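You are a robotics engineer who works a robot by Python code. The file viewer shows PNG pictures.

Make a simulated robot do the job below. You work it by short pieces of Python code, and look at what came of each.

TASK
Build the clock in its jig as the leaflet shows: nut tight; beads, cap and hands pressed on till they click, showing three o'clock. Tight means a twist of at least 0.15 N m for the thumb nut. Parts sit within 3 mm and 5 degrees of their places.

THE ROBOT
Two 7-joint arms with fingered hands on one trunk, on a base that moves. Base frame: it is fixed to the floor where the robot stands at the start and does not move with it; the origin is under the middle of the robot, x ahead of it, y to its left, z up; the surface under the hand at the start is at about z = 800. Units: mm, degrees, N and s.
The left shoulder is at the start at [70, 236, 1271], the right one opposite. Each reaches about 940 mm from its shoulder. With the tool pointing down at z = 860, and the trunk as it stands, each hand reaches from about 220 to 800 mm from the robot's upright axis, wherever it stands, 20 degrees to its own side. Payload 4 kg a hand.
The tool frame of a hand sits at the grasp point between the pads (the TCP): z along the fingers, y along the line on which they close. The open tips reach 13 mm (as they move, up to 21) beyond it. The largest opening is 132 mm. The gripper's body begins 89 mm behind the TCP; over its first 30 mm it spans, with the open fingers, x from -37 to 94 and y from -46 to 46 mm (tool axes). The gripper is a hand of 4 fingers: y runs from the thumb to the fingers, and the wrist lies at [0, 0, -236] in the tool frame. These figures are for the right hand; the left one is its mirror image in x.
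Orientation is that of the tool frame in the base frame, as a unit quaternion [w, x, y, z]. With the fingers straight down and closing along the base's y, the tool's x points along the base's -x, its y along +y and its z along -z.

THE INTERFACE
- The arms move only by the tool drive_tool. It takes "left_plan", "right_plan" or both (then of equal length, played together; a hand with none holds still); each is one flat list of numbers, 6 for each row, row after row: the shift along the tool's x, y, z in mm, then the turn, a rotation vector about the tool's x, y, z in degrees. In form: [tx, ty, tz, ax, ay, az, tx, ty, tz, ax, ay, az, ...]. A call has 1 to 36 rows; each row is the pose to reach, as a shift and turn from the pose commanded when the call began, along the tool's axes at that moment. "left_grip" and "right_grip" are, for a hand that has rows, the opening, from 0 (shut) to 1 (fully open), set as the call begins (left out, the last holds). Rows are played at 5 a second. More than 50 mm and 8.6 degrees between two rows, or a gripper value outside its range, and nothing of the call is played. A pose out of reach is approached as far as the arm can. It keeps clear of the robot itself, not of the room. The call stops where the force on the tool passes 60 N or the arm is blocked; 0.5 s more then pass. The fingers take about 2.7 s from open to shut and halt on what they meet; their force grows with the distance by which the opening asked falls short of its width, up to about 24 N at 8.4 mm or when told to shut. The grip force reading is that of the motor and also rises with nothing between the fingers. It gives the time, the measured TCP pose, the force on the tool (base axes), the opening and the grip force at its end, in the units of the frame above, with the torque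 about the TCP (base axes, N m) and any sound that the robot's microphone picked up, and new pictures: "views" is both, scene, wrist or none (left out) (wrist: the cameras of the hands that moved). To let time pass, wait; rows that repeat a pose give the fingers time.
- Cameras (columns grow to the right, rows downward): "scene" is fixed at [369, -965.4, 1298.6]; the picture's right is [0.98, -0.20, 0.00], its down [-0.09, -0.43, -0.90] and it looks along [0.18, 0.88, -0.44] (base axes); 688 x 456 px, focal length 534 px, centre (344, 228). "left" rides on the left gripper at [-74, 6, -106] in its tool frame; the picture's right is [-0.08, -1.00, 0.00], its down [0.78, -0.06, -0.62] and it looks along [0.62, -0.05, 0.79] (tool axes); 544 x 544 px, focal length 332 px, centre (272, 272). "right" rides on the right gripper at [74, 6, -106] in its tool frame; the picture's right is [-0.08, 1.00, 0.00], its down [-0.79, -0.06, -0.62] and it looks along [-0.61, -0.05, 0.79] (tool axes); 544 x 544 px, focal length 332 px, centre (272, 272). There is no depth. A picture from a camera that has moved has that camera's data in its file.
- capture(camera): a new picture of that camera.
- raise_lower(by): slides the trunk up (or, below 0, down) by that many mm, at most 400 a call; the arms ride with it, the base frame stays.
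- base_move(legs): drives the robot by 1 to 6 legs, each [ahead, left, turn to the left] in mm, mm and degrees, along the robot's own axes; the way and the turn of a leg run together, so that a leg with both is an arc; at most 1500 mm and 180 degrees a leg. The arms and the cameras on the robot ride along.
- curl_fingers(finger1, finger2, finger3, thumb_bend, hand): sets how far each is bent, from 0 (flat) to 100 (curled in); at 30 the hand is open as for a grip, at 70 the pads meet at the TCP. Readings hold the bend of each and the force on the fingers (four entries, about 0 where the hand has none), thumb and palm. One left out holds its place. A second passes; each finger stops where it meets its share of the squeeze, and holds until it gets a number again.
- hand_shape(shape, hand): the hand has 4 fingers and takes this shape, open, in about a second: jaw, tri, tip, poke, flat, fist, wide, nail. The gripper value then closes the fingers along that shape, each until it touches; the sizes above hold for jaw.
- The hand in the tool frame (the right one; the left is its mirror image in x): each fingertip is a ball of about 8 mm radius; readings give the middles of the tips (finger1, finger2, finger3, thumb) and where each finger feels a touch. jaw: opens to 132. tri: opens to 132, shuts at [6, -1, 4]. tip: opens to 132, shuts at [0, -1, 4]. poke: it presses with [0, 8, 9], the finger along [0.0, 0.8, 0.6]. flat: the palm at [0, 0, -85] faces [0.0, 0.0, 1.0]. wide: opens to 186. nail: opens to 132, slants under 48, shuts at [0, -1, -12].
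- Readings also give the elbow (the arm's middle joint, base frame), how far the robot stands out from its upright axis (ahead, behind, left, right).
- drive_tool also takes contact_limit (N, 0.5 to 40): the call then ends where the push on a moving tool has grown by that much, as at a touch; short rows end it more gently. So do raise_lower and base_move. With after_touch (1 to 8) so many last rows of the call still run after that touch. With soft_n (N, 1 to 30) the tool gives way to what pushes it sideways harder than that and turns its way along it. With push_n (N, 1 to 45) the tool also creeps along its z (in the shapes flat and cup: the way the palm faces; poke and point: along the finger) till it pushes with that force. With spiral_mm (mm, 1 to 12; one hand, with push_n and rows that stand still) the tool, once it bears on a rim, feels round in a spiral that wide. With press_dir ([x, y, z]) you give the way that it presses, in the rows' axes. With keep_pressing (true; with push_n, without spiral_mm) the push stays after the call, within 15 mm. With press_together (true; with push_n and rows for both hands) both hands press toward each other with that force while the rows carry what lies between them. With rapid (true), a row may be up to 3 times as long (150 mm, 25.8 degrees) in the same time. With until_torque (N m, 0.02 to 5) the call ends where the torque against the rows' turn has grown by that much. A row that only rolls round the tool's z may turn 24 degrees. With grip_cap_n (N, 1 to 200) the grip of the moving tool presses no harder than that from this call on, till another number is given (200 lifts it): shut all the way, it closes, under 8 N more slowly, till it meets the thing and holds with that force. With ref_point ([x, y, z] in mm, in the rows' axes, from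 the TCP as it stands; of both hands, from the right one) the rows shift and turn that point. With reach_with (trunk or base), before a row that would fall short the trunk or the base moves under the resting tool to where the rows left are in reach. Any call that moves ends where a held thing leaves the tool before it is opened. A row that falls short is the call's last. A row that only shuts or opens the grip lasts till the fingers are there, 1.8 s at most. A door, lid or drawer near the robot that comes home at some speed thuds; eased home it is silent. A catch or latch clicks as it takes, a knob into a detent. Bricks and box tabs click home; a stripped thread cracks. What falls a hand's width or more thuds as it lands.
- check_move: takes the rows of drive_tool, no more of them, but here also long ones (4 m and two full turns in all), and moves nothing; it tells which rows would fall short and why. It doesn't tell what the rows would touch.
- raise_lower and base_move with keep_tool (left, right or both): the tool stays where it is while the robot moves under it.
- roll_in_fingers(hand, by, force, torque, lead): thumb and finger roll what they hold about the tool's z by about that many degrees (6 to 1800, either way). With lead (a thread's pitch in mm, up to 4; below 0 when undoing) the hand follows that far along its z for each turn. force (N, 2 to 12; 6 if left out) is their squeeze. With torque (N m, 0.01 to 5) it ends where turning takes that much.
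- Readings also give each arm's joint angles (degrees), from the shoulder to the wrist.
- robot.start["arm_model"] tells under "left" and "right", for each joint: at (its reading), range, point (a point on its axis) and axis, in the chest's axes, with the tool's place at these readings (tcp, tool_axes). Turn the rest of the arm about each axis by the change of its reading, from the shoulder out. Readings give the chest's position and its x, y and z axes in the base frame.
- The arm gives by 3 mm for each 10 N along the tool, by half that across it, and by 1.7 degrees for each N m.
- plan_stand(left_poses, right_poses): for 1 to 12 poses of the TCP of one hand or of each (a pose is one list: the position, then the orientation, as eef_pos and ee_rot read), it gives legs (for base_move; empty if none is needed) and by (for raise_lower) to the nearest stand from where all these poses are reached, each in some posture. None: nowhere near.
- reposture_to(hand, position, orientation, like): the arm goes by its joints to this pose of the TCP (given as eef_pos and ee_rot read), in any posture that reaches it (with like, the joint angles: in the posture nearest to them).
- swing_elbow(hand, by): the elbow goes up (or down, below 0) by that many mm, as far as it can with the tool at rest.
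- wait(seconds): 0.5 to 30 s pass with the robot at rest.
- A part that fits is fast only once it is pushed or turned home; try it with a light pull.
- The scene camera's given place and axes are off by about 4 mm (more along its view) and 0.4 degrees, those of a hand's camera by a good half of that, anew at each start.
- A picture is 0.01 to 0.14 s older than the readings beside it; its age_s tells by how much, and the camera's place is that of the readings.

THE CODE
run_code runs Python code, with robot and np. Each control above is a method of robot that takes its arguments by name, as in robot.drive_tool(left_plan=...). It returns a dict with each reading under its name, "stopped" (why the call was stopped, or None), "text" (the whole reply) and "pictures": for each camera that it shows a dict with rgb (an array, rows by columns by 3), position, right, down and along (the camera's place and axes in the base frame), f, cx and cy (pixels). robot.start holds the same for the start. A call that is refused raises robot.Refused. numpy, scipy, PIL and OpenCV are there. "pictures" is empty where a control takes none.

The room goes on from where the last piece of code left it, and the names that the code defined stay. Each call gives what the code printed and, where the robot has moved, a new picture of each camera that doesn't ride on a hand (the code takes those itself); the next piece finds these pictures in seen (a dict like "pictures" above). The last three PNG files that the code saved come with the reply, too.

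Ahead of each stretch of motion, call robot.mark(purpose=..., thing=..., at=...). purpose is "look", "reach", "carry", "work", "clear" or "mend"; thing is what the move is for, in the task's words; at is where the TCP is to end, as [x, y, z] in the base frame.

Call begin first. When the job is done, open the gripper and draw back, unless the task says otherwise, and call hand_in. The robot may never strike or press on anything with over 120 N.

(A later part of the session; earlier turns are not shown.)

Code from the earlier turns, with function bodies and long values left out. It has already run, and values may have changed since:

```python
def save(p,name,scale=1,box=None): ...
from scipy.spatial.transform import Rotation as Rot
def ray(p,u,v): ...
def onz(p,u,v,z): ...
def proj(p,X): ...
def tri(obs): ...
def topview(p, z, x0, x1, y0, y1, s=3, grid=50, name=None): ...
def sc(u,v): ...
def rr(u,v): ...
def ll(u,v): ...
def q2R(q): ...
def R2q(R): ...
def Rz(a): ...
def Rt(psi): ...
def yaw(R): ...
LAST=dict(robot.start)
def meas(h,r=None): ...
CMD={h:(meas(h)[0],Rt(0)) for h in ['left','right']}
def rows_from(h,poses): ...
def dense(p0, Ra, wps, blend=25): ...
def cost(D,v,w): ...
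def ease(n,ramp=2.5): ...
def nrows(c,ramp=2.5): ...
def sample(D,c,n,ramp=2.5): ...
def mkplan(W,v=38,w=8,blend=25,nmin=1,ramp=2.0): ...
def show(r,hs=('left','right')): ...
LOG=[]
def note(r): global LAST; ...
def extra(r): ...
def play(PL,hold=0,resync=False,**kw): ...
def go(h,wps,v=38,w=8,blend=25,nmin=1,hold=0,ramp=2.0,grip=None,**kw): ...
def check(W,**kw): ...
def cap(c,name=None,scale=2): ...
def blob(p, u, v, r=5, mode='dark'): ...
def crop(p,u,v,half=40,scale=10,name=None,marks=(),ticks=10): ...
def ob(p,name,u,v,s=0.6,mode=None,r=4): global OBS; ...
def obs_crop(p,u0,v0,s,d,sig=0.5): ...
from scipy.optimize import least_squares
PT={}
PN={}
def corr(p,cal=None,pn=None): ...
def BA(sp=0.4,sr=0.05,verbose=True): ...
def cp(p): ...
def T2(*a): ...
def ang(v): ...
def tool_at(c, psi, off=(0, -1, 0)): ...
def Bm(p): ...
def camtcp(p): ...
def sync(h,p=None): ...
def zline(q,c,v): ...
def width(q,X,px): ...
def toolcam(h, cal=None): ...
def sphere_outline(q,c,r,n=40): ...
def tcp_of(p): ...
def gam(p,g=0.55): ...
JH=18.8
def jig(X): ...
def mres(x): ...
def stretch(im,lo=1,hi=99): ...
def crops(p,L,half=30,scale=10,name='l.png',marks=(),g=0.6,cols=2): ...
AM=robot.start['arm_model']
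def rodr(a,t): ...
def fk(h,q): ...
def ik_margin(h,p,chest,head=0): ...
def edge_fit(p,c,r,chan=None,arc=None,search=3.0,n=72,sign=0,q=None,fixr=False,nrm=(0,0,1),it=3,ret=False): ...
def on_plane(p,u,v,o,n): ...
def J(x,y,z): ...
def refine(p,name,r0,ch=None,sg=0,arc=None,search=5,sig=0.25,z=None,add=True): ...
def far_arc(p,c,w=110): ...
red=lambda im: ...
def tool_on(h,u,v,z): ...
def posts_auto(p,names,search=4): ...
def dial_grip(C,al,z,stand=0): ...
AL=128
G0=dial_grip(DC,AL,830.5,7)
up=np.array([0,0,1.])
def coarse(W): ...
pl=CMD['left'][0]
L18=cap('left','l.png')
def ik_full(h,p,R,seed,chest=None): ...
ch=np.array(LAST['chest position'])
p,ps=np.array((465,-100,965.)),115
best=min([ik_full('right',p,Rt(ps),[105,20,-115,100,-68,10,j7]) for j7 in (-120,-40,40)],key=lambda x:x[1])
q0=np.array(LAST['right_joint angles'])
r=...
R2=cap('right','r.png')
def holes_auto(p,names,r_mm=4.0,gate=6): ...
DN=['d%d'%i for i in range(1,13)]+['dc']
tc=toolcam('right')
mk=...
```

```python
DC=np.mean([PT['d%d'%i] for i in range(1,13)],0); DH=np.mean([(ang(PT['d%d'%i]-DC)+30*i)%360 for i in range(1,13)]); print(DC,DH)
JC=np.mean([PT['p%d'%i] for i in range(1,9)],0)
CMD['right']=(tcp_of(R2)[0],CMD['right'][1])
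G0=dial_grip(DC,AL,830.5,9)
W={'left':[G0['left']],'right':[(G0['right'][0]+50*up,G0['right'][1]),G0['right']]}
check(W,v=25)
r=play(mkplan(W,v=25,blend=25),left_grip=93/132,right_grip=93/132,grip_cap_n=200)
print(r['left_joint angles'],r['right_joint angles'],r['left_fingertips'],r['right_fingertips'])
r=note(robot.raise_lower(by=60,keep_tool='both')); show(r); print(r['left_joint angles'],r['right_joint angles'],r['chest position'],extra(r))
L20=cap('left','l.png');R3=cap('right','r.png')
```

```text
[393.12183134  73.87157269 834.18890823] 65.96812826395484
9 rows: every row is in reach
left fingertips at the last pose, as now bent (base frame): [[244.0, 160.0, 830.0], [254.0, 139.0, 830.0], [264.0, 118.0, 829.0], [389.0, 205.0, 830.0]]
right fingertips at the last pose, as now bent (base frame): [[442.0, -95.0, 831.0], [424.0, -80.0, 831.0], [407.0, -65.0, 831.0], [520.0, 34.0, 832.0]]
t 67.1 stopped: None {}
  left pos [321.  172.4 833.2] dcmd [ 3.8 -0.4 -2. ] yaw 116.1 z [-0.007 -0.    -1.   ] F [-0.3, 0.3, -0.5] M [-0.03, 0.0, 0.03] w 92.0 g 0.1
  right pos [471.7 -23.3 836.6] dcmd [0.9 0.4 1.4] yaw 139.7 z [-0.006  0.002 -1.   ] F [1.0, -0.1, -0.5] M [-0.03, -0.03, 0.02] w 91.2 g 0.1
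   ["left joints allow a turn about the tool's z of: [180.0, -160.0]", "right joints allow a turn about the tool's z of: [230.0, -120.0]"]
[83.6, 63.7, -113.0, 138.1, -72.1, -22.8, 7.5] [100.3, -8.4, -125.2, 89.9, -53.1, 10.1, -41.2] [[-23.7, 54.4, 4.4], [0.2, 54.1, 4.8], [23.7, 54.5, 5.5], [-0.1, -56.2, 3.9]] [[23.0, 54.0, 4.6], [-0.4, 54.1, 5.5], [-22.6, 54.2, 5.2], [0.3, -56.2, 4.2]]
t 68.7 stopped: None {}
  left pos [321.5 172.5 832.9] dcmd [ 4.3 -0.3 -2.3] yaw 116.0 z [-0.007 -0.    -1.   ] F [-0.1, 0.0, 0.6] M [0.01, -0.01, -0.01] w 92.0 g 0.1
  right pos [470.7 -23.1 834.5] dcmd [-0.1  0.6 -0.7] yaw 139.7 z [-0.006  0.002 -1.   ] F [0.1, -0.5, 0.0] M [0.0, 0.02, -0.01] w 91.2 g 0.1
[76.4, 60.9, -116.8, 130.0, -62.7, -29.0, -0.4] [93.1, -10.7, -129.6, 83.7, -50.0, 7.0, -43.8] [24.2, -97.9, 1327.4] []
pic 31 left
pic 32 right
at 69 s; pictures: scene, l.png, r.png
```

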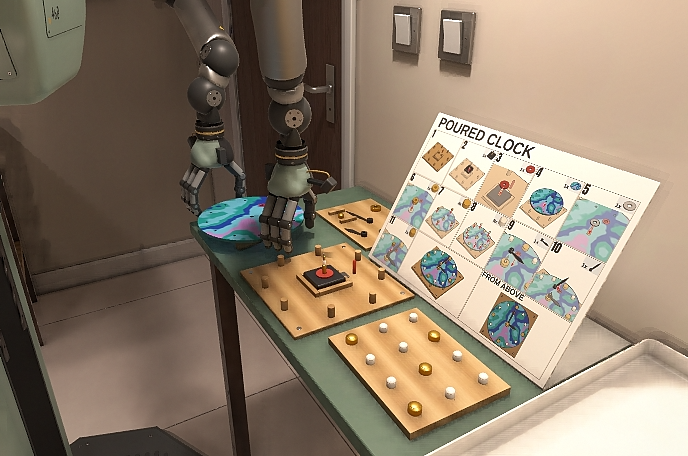

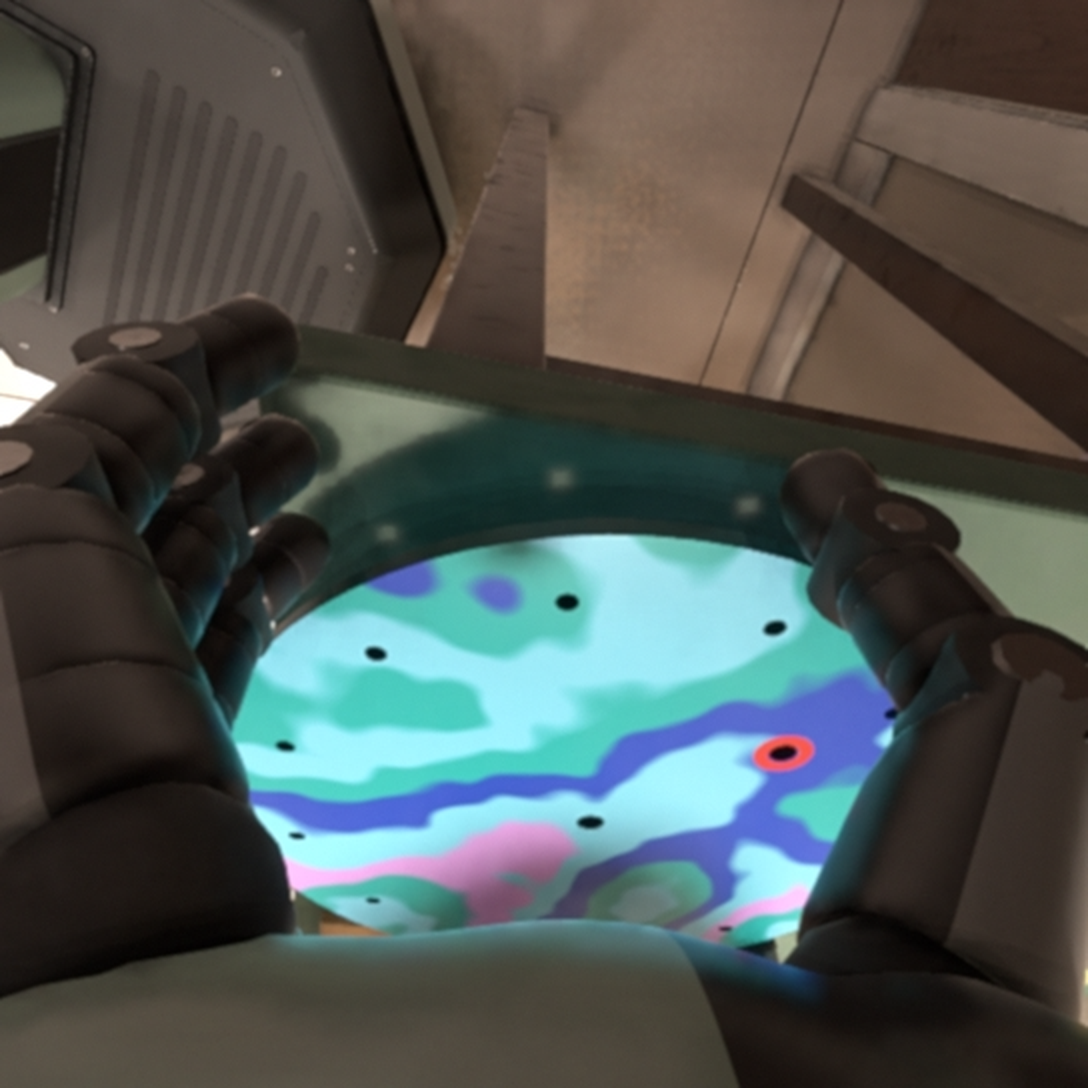

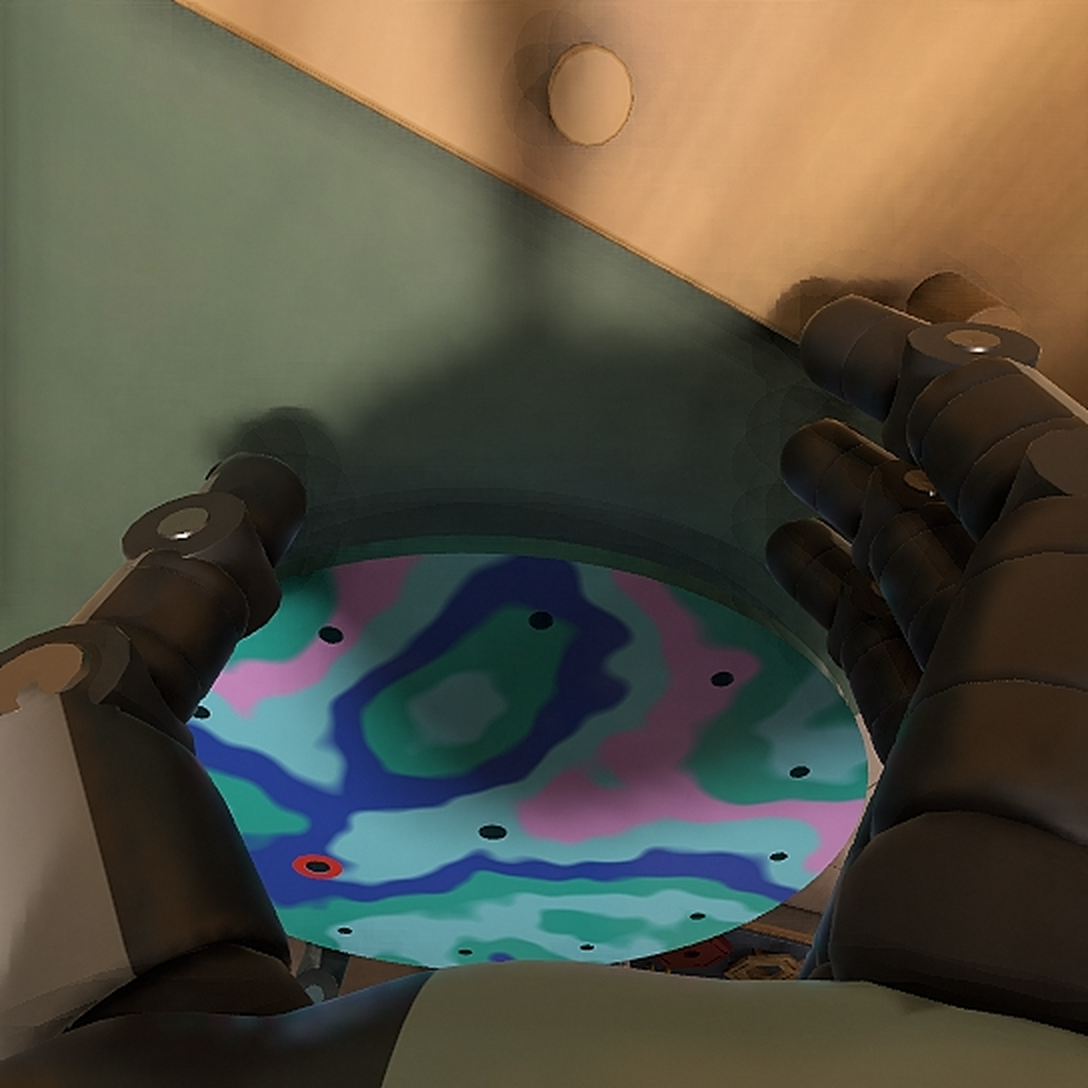

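```python
holes_auto(L20,['d%d'%i for i in (6,7,8,9,10,11,3)]+['dc'],gate=4); holes_auto(R3,['d%d'%i for i in (3,4,5,6,7,8,9,10,11)]+['dc'],gate=4)
ob(R3,'p7',591/2,95/2,0.5)
BA(sp=0.6,sr=0.06,verbose=False); print(PN[R3['id']],PN[L20['id']])
DC=np.mean([PT['d%d'%i] for i in range(1,13)],0); DH=np.mean([(ang(PT['d%d'%i]-DC)+30*i)%360 for i in range(1,13)]); print(DC,DH)
CMD['left']=tcp_of(L20); CMD['right']=tcp_of(R3); print(CMD)
G0=dial_grip(DC,AL,DC[2]-4.0,0.5)
robot.mark(purpose='reach',thing='dial',at=[round(x) for x in G0['right'][0]])
r=play(mkplan({h:[G0[h]] for h in G0},v=5))
def refpt(X): return [float(x) for x in CMD['right'][1].T@(np.array(X)-CMD['right'][0])]
r=note(robot.drive_tool(left_plan=[0.]*6*8,right_plan=[0.]*6*8,push_n=10,press_together=True,ref_point=refpt(DC-[0,0,3])))
print(r['text'])
L21=cap('left','l.png');R4=cap('right','r.png')
```

```text
[('d6', np.float64(-1.1), np.float64(1.1)), ('d7', np.float64(-1.6), np.float64(0.9)), ('d8', np.float64(-1.8), np.float64(0.9)), ('d9', np.float64(-1.9), np.float64(0.5)), ('d10', np.float64(-1.1), np.float64(0.4)), ('d11', np.float64(-0.2), np.float64(0.6)), ('d3', np.float64(-0.4), np.float64(1.2)), ('dc', np.float64(-0.8), np.float64(1.0))]
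[('d3', np.float64(-2.2), np.float64(-1.5)), ('d4', np.float64(-3.1), np.float64(-1.6)), ('d5', np.float64(-3.4), np.float64(-1.4)), ('d6', np.float64(-2.9), np.float64(-1.4)), ('d7', np.float64(-2.5), np.float64(-1.5)), ('d8', np.float64(-2.2), np.float64(-1.3)), ('d9', np.float64(-1.6), np.float64(-1.3)), ('d10', np.float64(-1.6), np.float64(-1.4)), ('d11', np.float64(-1.5), np.float64(-1.2)), ('dc', np.float64(-2.0), np.float64(-1.3))]
left [-1.65  2.41  0.22 -0.38 -0.08  0.09] sd [0.32 0.36 0.39 0.05 0.06 0.06]
right [ 0.14  2.79  2.45 -0.05  0.12 -0.07] sd [0.59 0.59 0.56 0.08 0.08 0.07]
scene [ 5.01 -0.51 -0.44  0.26  0.09 -0.01] sd [1.93 2.06 1.97 0.11 0.1  0.1 ]
cost 188.1 n 383
big [(1, 'p5', array([2.4, 1.5])), (6, 'm2tip', array([-0.1,  2.2])), (27, 'sFL', array([ 1.2, -0.1])), (29, 'tB', array([-1.2,  0.1]))]
[ 0.74022818  0.33734203 -0.33696749 -0.00912401  0.02012292  0.00675693] [ 0.43085341 -0.08178929  0.95995054  0.02475124  0.01086664 -0.00749253]
[393.09543545  73.96881465 834.19933677] 65.97066767791118
{'left': (array([321.57715455, 171.4528336 , 833.0961666 ]), array([[ 4.38363974e-01, -8.98753357e-01, -8.91237962e-03],
       [-8.98791055e-01, -4.38376939e-01, -5.46746108e-04],
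       [-3.41559180e-03,  8.25004088e-03, -9.99960134e-01]])), 'right': (array([471.04745061, -24.48492901, 833.81792313]), array([[ 7.62111547e-01, -6.47439903e-01, -2.74996621e-03],
       [-6.47437039e-01, -7.62116451e-01,  1.94834724e-03],
       [-3.35723224e-03,  2.95572049e-04, -9.99994321e-01]]))}
t 69.8 stopped: None {}
  left pos [320.6 165.9 835.2] dcmd [-1.8 -0.3  0.3] yaw 116.7 z [-0.001 -0.002 -1.   ] F [-0.1, 0.2, -0.8] M [0.01, 0.01, 0.02] w 92.0 g 0.0
  right pos [466.2 -17.4 835.5] dcmd [ 0.7 -0.5  0.6] yaw 139.8 z [ 0.006 -0.002 -1.   ] F [-0.9, 0.7, 0.4] M [-0.03, -0.01, 0.0] w 91.2 g 0.2
   ["left joints allow a turn about the tool's z of: [170.0, -170.0]", "right joints allow a turn about the tool's z of: [230.0, -140.0]"]
t: 71.9
left_eef_pos: [324.9, 160.2, 834.4]
left_ee_rot: [0.0, 0.852, -0.524, -0.002]
left_ft_force: [-6.0, 8.4, 0.7]
left_mean force: [-4.7, 6.48, 0.63]
left_moment: [0.01, 0.0, 0.15]
left_grip_width: 93.4
left_grasp_force: 0.2
left_shape: jaw
left_bend: [42.0, 42.0, 41.0, 42.0]
left_finger forces: [0.0, 0.1, 4.2, 0.1, 7.1, 0.0]
left_fingertips: [[-23.7, 54.4, 4.4], [0.2, 54.1, 4.8], [23.7, 54.5, 5.5], [0.0, -57.1, 2.8]]
left_touch: [-, -, [26.7, 51.7, 5.1], [7.7, -55.0, 2.1]]
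left_joint angles: [75.7, 58.5, -116.4, 129.3, -63.1, -29.5, 2.2]
left_elbow: [285.2, 418.2, 1268.8]
right_eef_pos: [463.8, -13.2, 836.0]
right_ee_rot: [0.004, 0.938, -0.346, 0.005]
right_ft_force: [5.9, -9.0, 0.1]
right_mean force: [4.66, -6.07, 0.07]
right_moment: [-0.07, 0.04, -0.03]
right_grip_width: 93.0
right_grasp_force: 0.0
right_shape: jaw
right_bend: [42.0, 42.0, 40.0, 42.0]
right_finger forces: [0.0, 0.1, 5.8, 0.0, 6.0, 0.0]
right_fingertips: [[23.0, 54.0, 4.6], [-0.4, 54.1, 5.5], [-23.2, 56.4, 5.8], [0.4, -56.8, 3.6]]
right_touch: [-, -, [-28.4, 53.8, 4.8], [-7.1, -54.5, 2.0]]
right_joint angles: [88.3, -10.3, -123.7, 81.4, -57.2, 2.4, -46.4]
right_elbow: [423.9, -250.3, 1300.7]
left joints allow a turn about the tool's z of: [180.0, -170.0]
right joints allow a turn about the tool's z of: [230.0, -140.0]
trunk travel left (down, up): [-807.0, 133.0]
robot x, y, heading: [19.9, -102.2, 0.2]
stands out: [520.0, 288.0, 594.0, 300.0]
chest position: [25.0, -96.6, 1331.5]
chest axes: [[1.0, 0.0001, -0.0031], [-0.0001, 1.0, -0.0017], [0.0031, 0.0017, 1.0]]
pic 33 left
pic 34 right
at 72 s; pictures: scene, l.png, r.png
```

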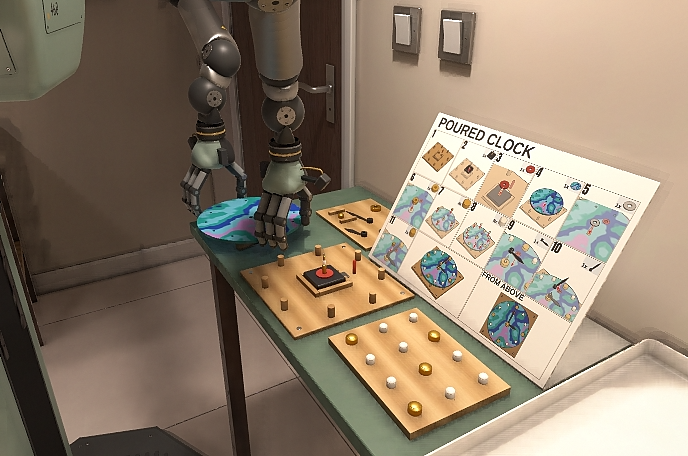

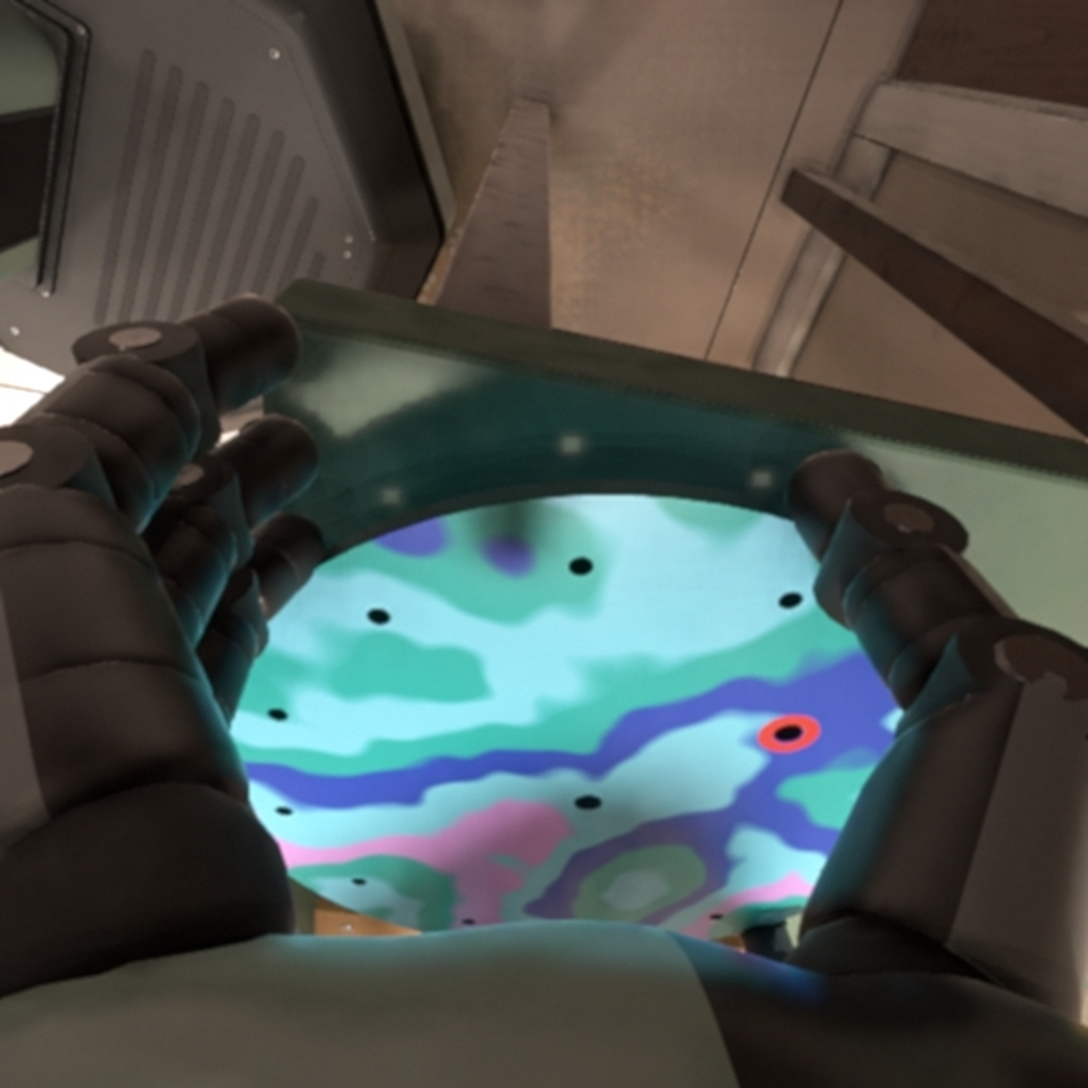

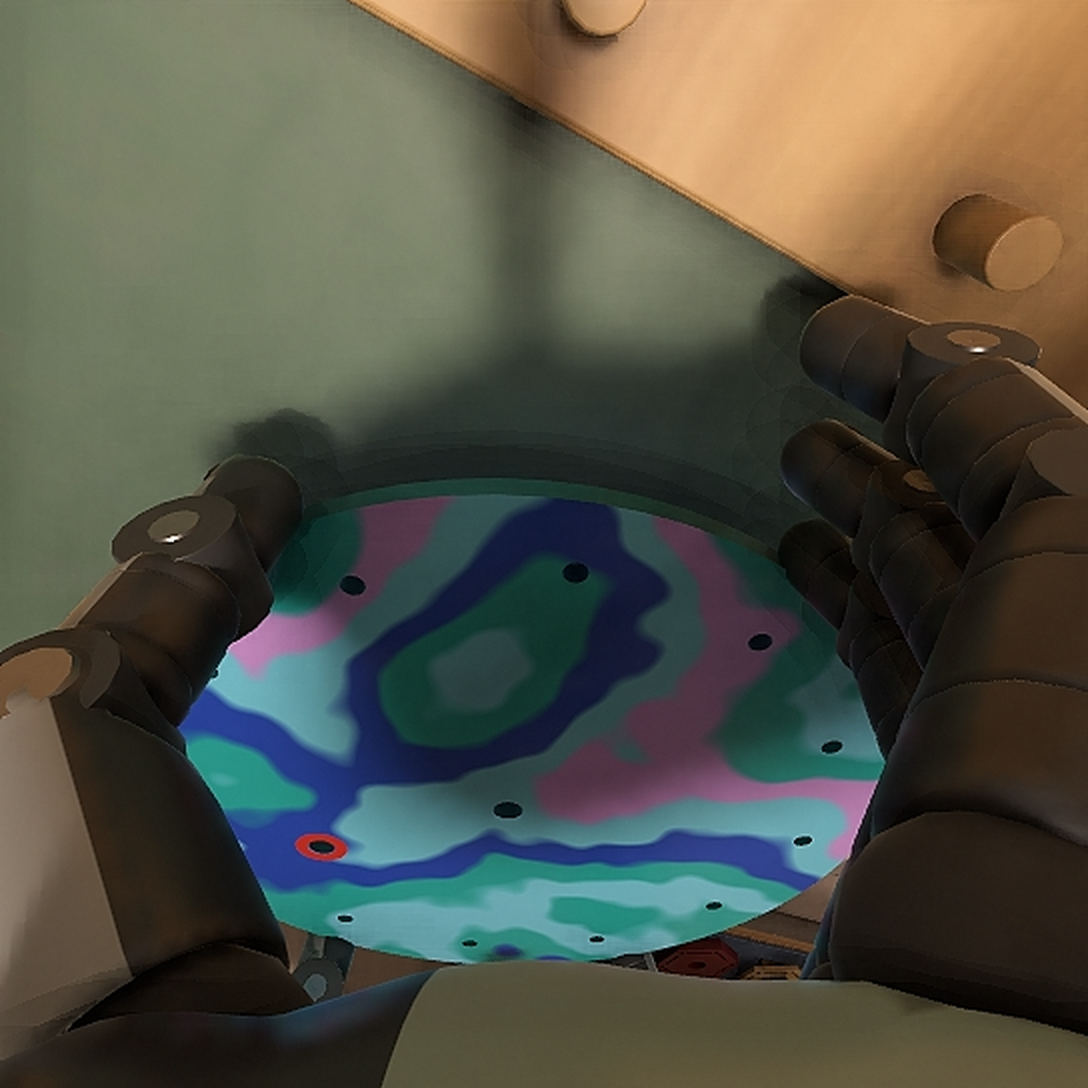

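```python
def dial_pose(p,names,base='d',gate=7):
    # rigid fit of the dial (centre of top face, heading, tilts) from hole pixels in several pictures
    pass
HOLES={'%d'%i:np.array([92*np.cos(np.radians(-30*i)),92*np.sin(np.radians(-30*i)),0]) for i in range(1,13)}; HOLES['c']=np.zeros(3); HOLES['r']=np.array([62.,0,0])
def find_dark(p,u,v,rad,gate):
    from scipy.ndimage import gaussian_filter
    g=gaussian_filter(p['rgb'].max(2).astype(float),1.0); i0,j0=int(v),int(u); sub=g[max(i0-gate,0):i0+gate+1,max(j0-gate,0):j0+gate+1]
    k=np.unravel_index(sub.argmin(),sub.shape); return blob(p,max(j0-gate,0)+k[1]+0.5,max(i0-gate,0)+k[0]+0.5,rad)
def dial_in_tool(p,guess):
    # guess: dict name -> pixel (2x picture coords); returns dial centre and rotation in the tool frame
    tc=toolcam(p['cam']); nm=list(guess); uv=[]
    for n in nm:
        u,v=np.array(guess[n])/2; uv.append(find_dark(p,u,v,8 if n in('c','r') else (8 if v<340 else 5),3))
    uv=np.array(uv); X=np.array([HOLES[n] for n in nm])
    s=1 if p['cam']=='left' else -1
    R0_=Rt(AL-s*11.76).T@Rz(DH)
    f=lambda x:(proj(tc,x[:3]+X@(Rot.from_rotvec(x[3:],degrees=True).as_matrix()@R0_).T)-uv).ravel()
    so=least_squares(f,[s*110,-22,1,0,0,0]); print(p['cam'],so.x.round(2),'rms',np.sqrt(np.mean(so.fun**2)).round(2))
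    return so.x[:3],Rot.from_rotvec(so.x[3:],degrees=True).as_matrix()@R0_
GL={'10':(581,566),'11':(791,600),'9':(379,616),'8':(278,714),'7':(284,811),'6':(359,881),'c':(588,802),'r':(789,733),'3':(716,916)}
GR={'4':(576,573),'3':(352,585),'5':(760,642),'6':(832,747),'7':(803,841),'8':(714,905),'9':(597,939),'10':(470,943),'11':(345,918),'c':(508,810),'r':(321,847)}
dl=dial_in_tool(L21,GL); dr=dial_in_tool(R4,GR)
for h,p,d in (('left',L21,dl),('right',R4,dr)):
    t,R=tcp_of(p); print(h,(t+R@d[0]).round(2),ang((R@d[1])[:,0]).round(2),(R@d[1])[:,2].round(4))
    CMD[h]=(0.5*(t+p['tcp']),CMD[h][1])
DP=[DC.copy(),0.0]   # dial centre, turn so far
def dial_rows(wps,v=25,w=4,blend=20,ramp=2.5,nmin=1):
    C0=DP[0]; D=dense(C0,np.eye(3),[(c,Rz(a-DP[1])) for c,a in wps],blend); c=cost(D,v,w); S_=sample(D,c,max(nmin,nrows(c[-1],ramp)),ramp)
    return S_
def dial_args(S_):
    a={}
    for h in ('left','right'):
        R=CMD[h][1]; a[h+'_plan']=[float(x) for p,Q in S_ for x in list(R.T@(p-DP[0]))+list(R.T@Rot.from_matrix(Q).as_rotvec(degrees=True))]
    a['ref_point']=refpt(DP[0]); return a
def dial_go(wps,hold=0,push=10,extra_kw={},**kw):
    S_=dial_rows(wps,**kw); S_=S_+[S_[-1]]*hold
    r=note(robot.drive_tool(**dial_args(S_),push_n=push,press_together=True,**extra_kw))
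    p,Q=S_[-1]
    for h in ('left','right'): CMD[h]=(p+Q@(CMD[h][0]-DP[0]),Q@CMD[h][1])
    DP[0]=p; DP[1]+=np.degrees(np.arctan2(Q[1,0],Q[0,0]))
    show(r); print(extra(r)); 
    for h in ('left','right'): print(h,r[h+'_finger forces'],r.get(h+'_touch'),r.get(h+'_mean force'),r[h+'_joint angles'])
    return r
DROT=JH-DH; TIP=PT['tip']; print(TIP,DROT)
full=[(DC+[0,0,52],0),((TIP[0],TIP[1],DC[2]+52),DROT),((TIP[0],TIP[1],832.6),DROT)]
try: print(robot.check_move(**dial_args(dial_rows(full)))['text'])
except Exception as e: print('ERR',e)
print(dial_grip(TIP,AL+DROT,828.6,-5))
```

```text
left [110.24 -19.85  -0.34   0.35   0.31   2.05] rms 0.09
right [-110.06  -18.43   -0.59    0.17   -0.81    1.29] rms 0.1
left [391.23  72.29 834.09] 64.38 [-0.0012 -0.      1.    ]
right [392.76  71.73 835.28] 64.38 [1.8e-03 6.0e-04 1.0e+00]
[ 504.44384205 -174.75575919  865.11832009] -47.17066767791118
every row is in reach
left fingertips at the last pose, as now bent (base frame): [[476.0, -30.0, 829.0], [468.0, -52.0, 829.0], [459.0, -73.0, 829.0], [571.0, -91.0, 831.0]]
right fingertips at the last pose, as now bent (base frame): [[432.0, -307.0, 830.0], [431.0, -284.0, 830.0], [427.0, -261.0, 830.0], [542.0, -278.0, 833.0]]
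{'left': (array([523.19408415, -65.63688675, 833.3       ]), np.float64(69.07139680150465)), 'right': (array([ 487.90431258, -284.23152759,  833.3       ]), np.float64(92.58726784267299))}
at 72 s; pictures: scene
```

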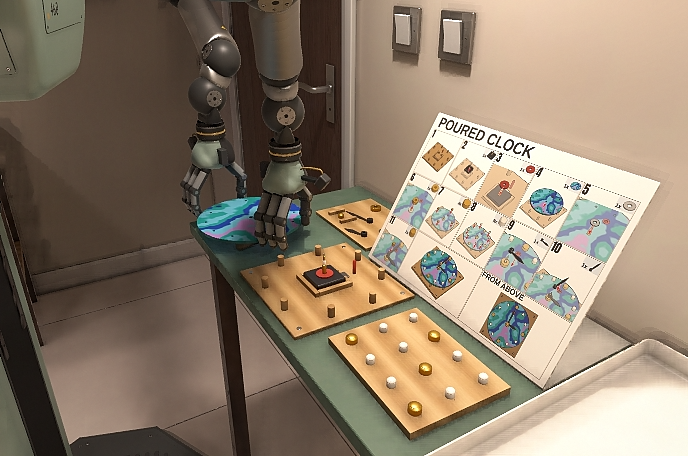

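```python
DP=[np.array([392.0,72.0,834.4]),0.0]; DROT=JH-64.38
robot.mark(purpose='carry',thing='dial',at=[488,-284,834])
r=dial_go([(DP[0]+[0,0,22],0)],v=8,ramp=2)
L22=cap('left','l.png');R5=cap('right','r.png')
dl=dial_in_tool(L22,GL); dr=dial_in_tool(R5,GR)
```

```text
t 73.3 stopped: None {}
  left pos [324.9 162.7 855.6] dcmd [ 0.5  1.7 -0.8] yaw 116.8 z [-0.005  0.003 -1.   ] F [-5.2, 7.8, -0.2] M [0.04, 0.01, 0.1] w 93.1 g 0.0
  right pos [463.9 -14.1 857.8] dcmd [-0.2 -0.6 -0.3] yaw 139.7 z [ 0.009 -0.01  -1.   ] F [5.7, -9.1, -1.3] M [-0.09, -0.02, -0.02] w 92.8 g 0.1
["left joints allow a turn about the tool's z of: [180.0, -160.0]", "right joints allow a turn about the tool's z of: [230.0, -130.0]"]
left [0.1, 0.0, 5.0, 0.0, 7.1, 0.0] [None, None, [26.8, 51.1, 4.8], [7.3, -54.8, 2.7]] None [78.2, 59.5, -115.1, 132.3, -66.6, -27.6, 5.1]
right [0.1, 0.0, 6.5, 0.1, 6.9, 0.0] [None, None, [-27.4, 51.9, 4.6], [-7.0, -54.3, 3.3]] None [90.7, -9.2, -121.9, 84.3, -58.7, 2.9, -45.3]
pic 35 left
pic 36 right
left [110.42 -19.89   0.22   0.27   0.31   1.99] rms 0.1
right [-1.1025e+02 -1.9570e+01 -5.0000e-02 -1.0000e-01 -9.1000e-01  1.3800e+00] rms 0.14
at 73 s; pictures: scene, l.png, r.png
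```

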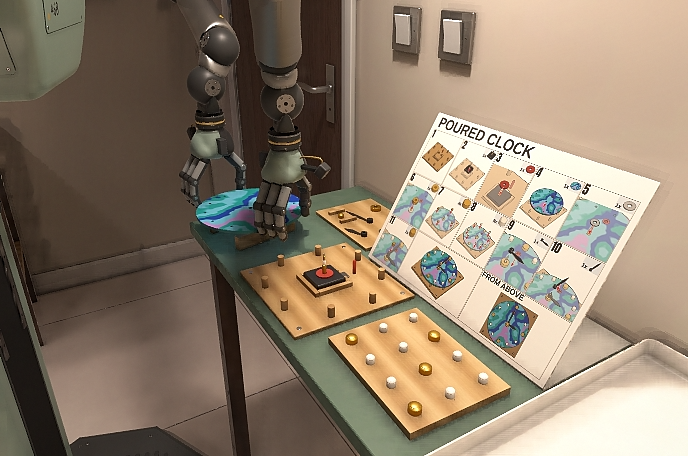

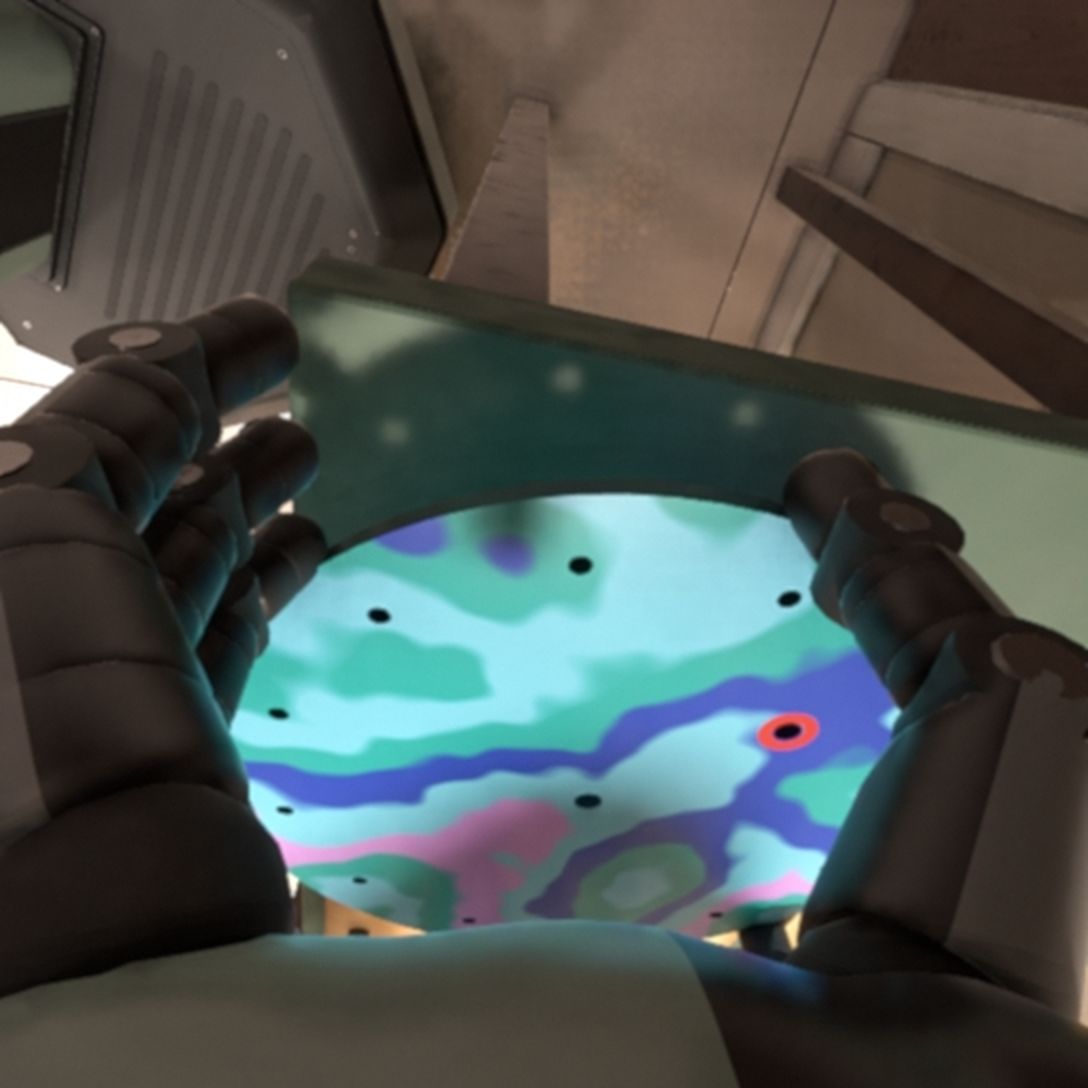

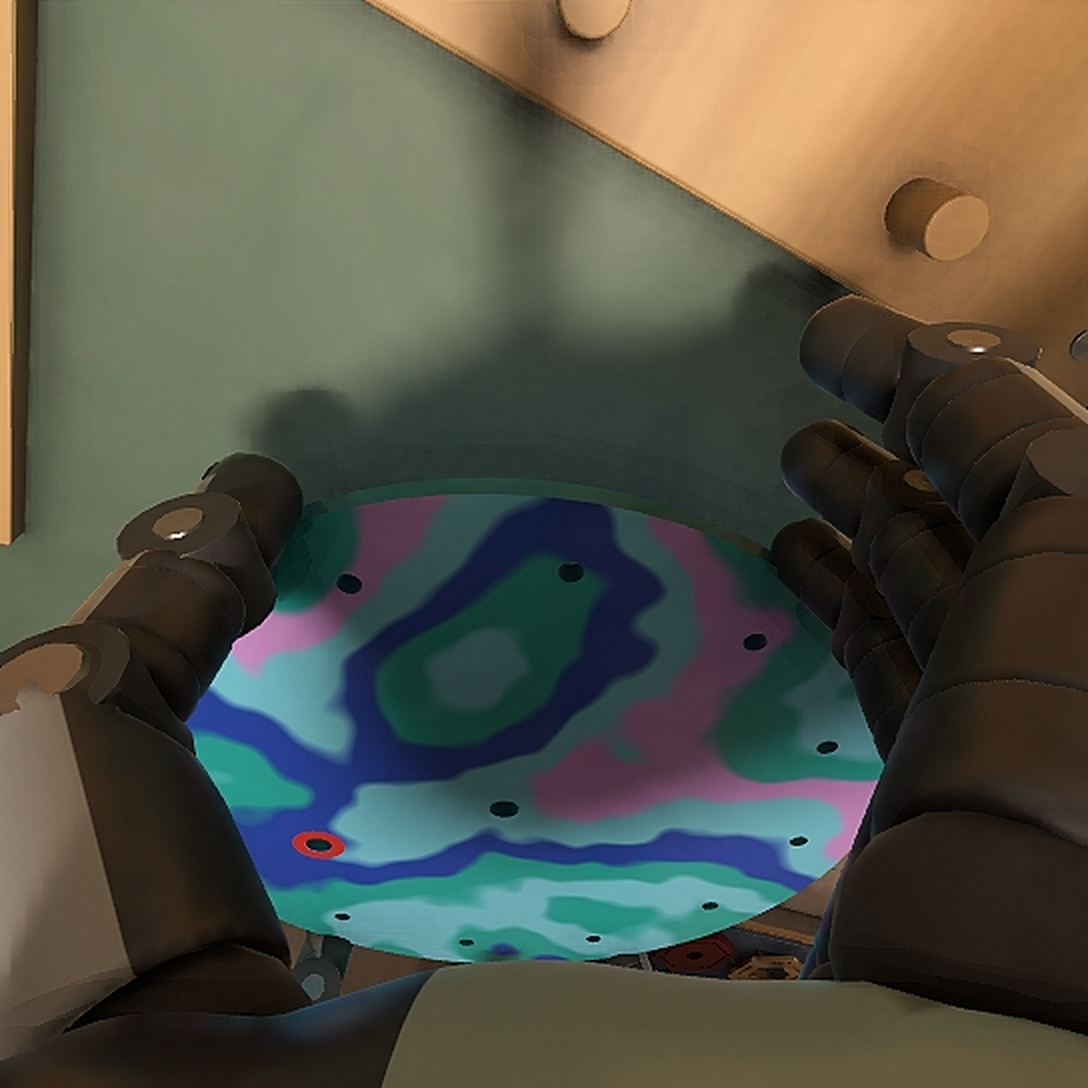

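```python
C=DP[0]
r=dial_go([((C[0]+10,C[1]-22,891),DROT*0.1),((TIP[0],TIP[1],891),DROT),((TIP[0],TIP[1],876.5),DROT)],v=24,w=4,blend=25,hold=1)
L23=cap('left','l.png');R6=cap('right','r.png')
dl=dial_in_tool(L23,GL); dr=dial_in_tool(R6,GR)
```

```text
t 77.0 stopped: None {}
  left pos [513.7 -93.6 878.8] dcmd [ -7.  -29.4   2.3] yaw 70.9 z [-0.003  0.    -1.   ] F [-0.2, -0.1, 0.1] M [0.0, 0.0, -0.03] w 91.3 g 0.1
  right pos [ 495.3 -260.7  878.9] dcmd [ 1.5 25.4  0.7] yaw 94.5 z [ 0.    -0.006 -1.   ] F [0.0, 0.8, -0.3] M [0.01, 0.02, -0.01] w 91.5 g 0.1
["left joints allow a turn about the tool's z of: [160.0, -210.0]", "right joints allow a turn about the tool's z of: [200.0, -160.0]"]
left [0.1, 0.0, 0.0, 0.0, 0.0, 0.0] None None [83.3, 9.7, -106.1, 86.4, -72.3, -5.7, -32.3]
right [0.1, 0.0, 0.0, 0.1, 0.1, 0.0] None None [93.4, 30.3, -120.9, 105.1, -61.2, -4.7, -21.7]
pic 37 left
pic 38 right
left [105.37 -19.61  -3.73   0.24  -1.     1.85] rms 5.86
right [-1.1642e+02 -1.6410e+01  1.5200e+00  1.6600e+00  5.0000e-02  2.3300e+00] rms 6.55
at 77 s; pictures: scene, l.png, r.png
```

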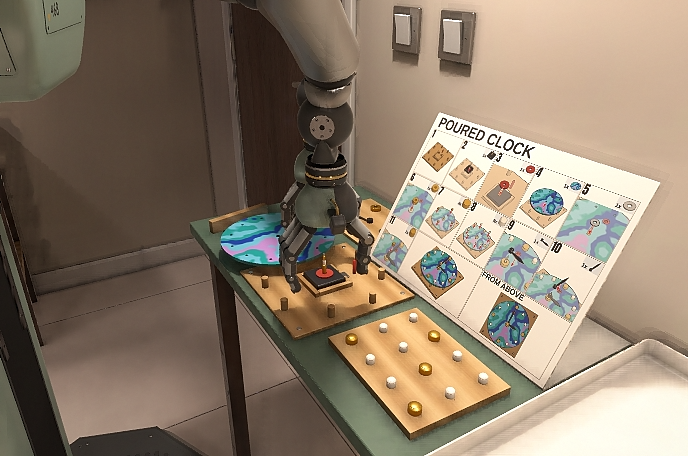

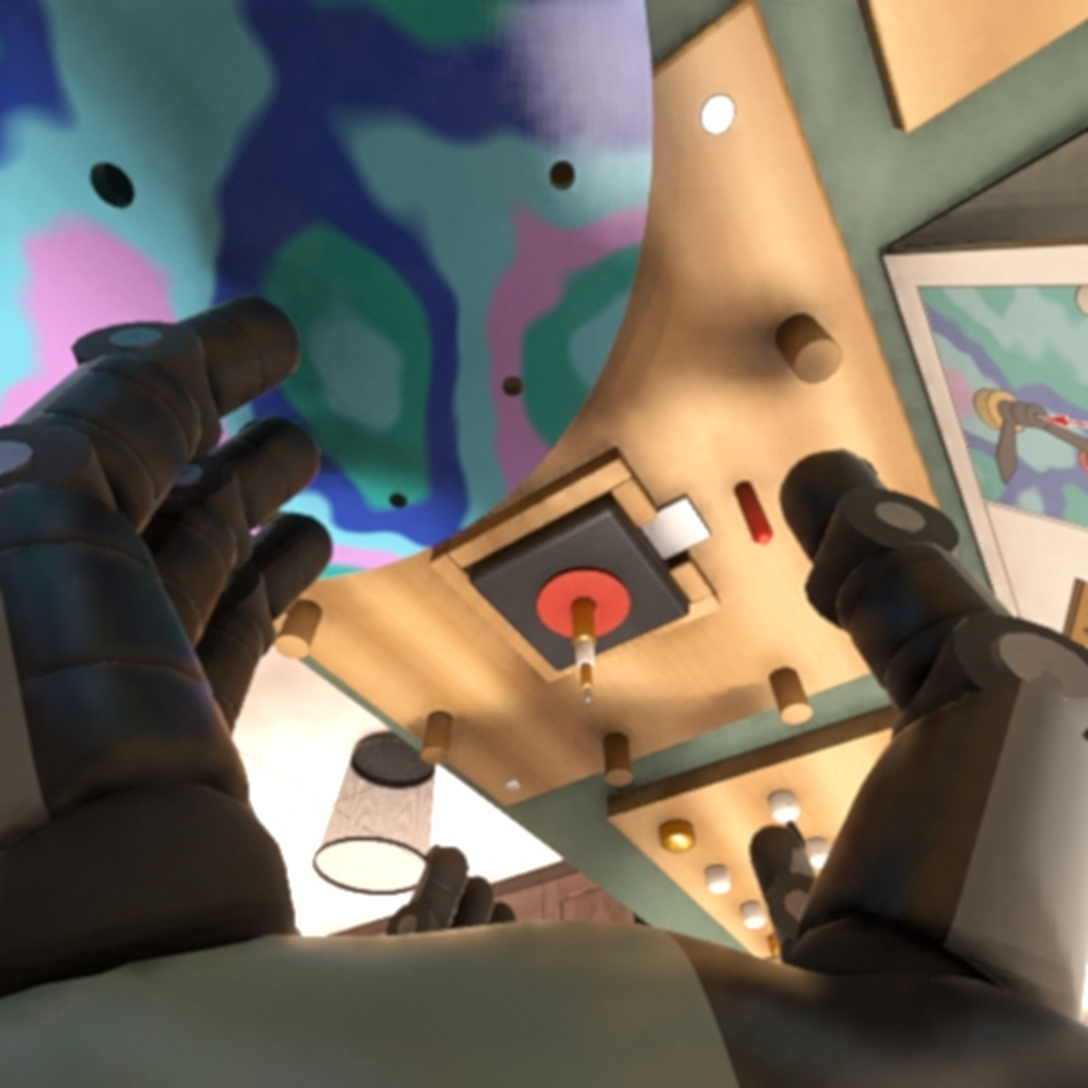

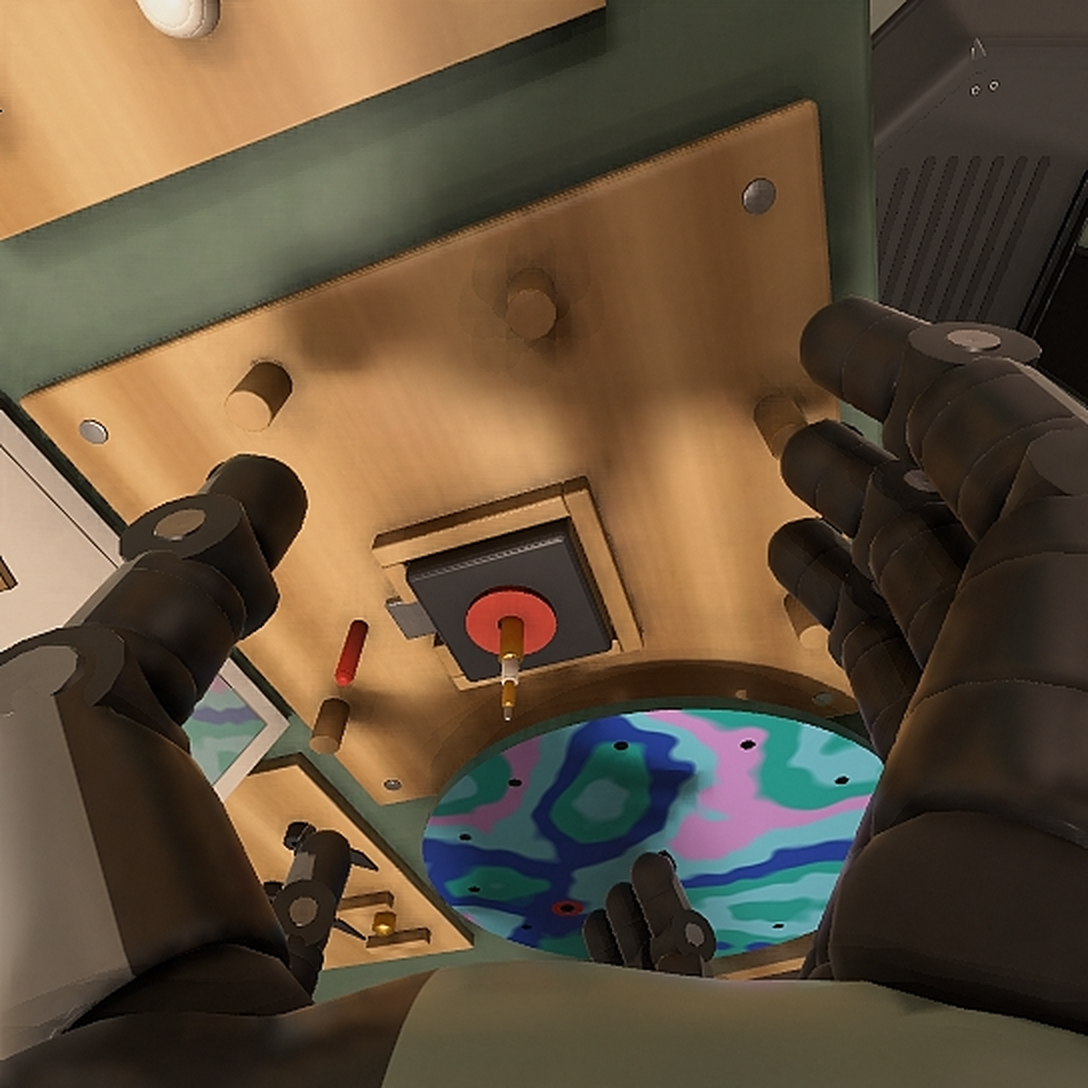

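```python
print(r['text'])
obs_crop(L23,0,0,2,dict(sFL=(718,113),p8=(816,362),p1=(795,710),p2=(620,773),p3=(434,752),p4=(295,643),sNR=(513,785),tip=(588,697),pin=(763,537),wFL=(619,460),tB=(907,131)),0.6)
obs_crop(R6,0,0,2,dict(sNR=(759,196),sFR=(94,432),p2=(250,411),p3=(531,314),p8=(326,744),sFL=(392,785),tip=(507,717),pin=(344,680),tA=(472,945)),0.5)
BA(sp=0.6,sr=0.06,verbose=False); print(PN[L23['id']],PN[R6['id']],PT['tip'])
S5=cap('scene'); crops(S5,[(270,240)],75,8,'s.png',cols=1,g=0.8)
def dial_world(views,x0):
    ob_=[]
    for p,G in views:
        for n,(u,v,rad) in G.items(): ob_.append((cp(p),n,find_dark(p,u/2,v/2,rad,2)))
    def f(x):
        R=Rot.from_rotvec([x[3],x[4],0],degrees=True).as_matrix()@Rz(x[5])
        return np.concatenate([proj(q,x[:3]+R@HOLES[n])-uv for q,n,uv in ob_])
    so=least_squares(f,x0,loss='soft_l1',f_scale=0.5); print('dial',so.x.round(2),'rms',np.sqrt(np.mean(so.fun**2)).round(2)); return so.x
x=dial_world([(L23,{'c':(113,185,15),'2':(562,175,10),'3':(513,385,8),'4':(398,500,7)}),(R6,{'4':(621,746,6),'3':(515,783,6),'2':(465,837,5),'1':(474,889,4),'5':(748,745,6),'6':(842,780,6),'8':(778,926,4),'r':(568,908,5)})],[440,-10,833,0,0,50])
```

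```text
t: 77.0
left_eef_pos: [513.7, -93.6, 878.8]
left_ee_rot: [-0.001, -0.58, 0.815, 0.001]
left_ft_force: [-0.2, -0.1, 0.1]
left_moment: [0.0, 0.0, -0.03]
left_grip_width: 91.3
left_grasp_force: 0.1
left_shape: jaw
left_bend: [42.0, 42.0, 42.0, 43.0]
left_finger forces: [0.1, 0.0, 0.0, 0.0, 0.0, 0.0]
left_fingertips: [[-23.7, 54.4, 4.4], [0.2, 54.1, 4.8], [23.1, 54.0, 4.8], [-0.6, -55.9, 3.7]]
left_joint angles: [83.3, 9.7, -106.1, 86.4, -72.3, -5.7, -32.3]
left_elbow: [434.1, 165.8, 1283.5]
right_eef_pos: [495.3, -260.7, 878.9]
right_ee_rot: [0.002, 0.734, -0.679, 0.002]
right_ft_force: [0.0, 0.8, -0.3]
right_moment: [0.01, 0.02, -0.01]
right_grip_width: 91.5
right_grasp_force: 0.1
right_shape: jaw
right_bend: [42.0, 42.0, 42.0, 42.0]
right_finger forces: [0.1, 0.0, 0.0, 0.1, 0.1, 0.0]
right_fingertips: [[23.0, 54.0, 4.6], [-0.4, 54.1, 5.5], [-23.6, 55.4, 5.1], [0.1, -56.0, 3.5]]
right_joint angles: [93.4, 30.3, -120.9, 105.1, -61.2, -4.7, -21.7]
right_elbow: [402.1, -484.1, 1336.0]
left joints allow a turn about the tool's z of: [160.0, -210.0]
right joints allow a turn about the tool's z of: [200.0, -160.0]
trunk travel left (down, up): [-807.0, 133.0]
robot x, y, heading: [19.9, -102.2, 0.2]
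stands out: [572.0, 288.0, 335.0, 467.0]
chest position: [25.3, -101.5, 1332.0]
chest axes: [[1.0, 0.0, -0.0041], [0.0, 1.0, 0.0007], [0.0041, -0.0007, 1.0]]
left [-1.61  2.21  0.17 -0.42 -0.1   0.09] sd [0.3  0.35 0.39 0.05 0.06 0.05]
right [ 0.05  2.62  2.52 -0.05  0.12 -0.05] sd [0.53 0.53 0.53 0.07 0.08 0.07]
scene [ 4.25 -0.92  0.3   0.24  0.12 -0.  ] sd [1.9  2.04 1.93 0.11 0.1  0.1 ]
cost 3307.3 n 423
big [(1, 'p5', array([2.4, 1.6])), (6, 'm2tip', array([-0. ,  2.3])), (27, 'sFL', array([1.5, 0.2])), (29, 'tB', array([-1.4,  0.5])), (37, 'p1', array([ 52., -74.])), (37, 'p2', array([ 86.2, -29.6])), (37, 'p3', array([91.2, 12. ])), (37, 'p4', array([67.7, 55. ])), (37, 'sNR', array([-1.2, -0.2])), (37, 'tip', array([-1.4,  0.6])), (37, 'wFL', array([-1.3, -1.4]))]
[ 0.20828984  0.06844602 -0.32805207 -0.04863517  0.06900537 -0.24609028] [-0.42481143 -0.38490146 -0.08930805 -0.01116068 -0.01092992 -0.00663337] [ 504.51829537 -174.78916821  864.895665  ]
pic 39 scene
dial [ 4.3905e+02 -2.8460e+01  8.3455e+02  5.7000e-01  5.4000e-01  4.6460e+01] rms 7.86
at 77 s; pictures: s.png
```

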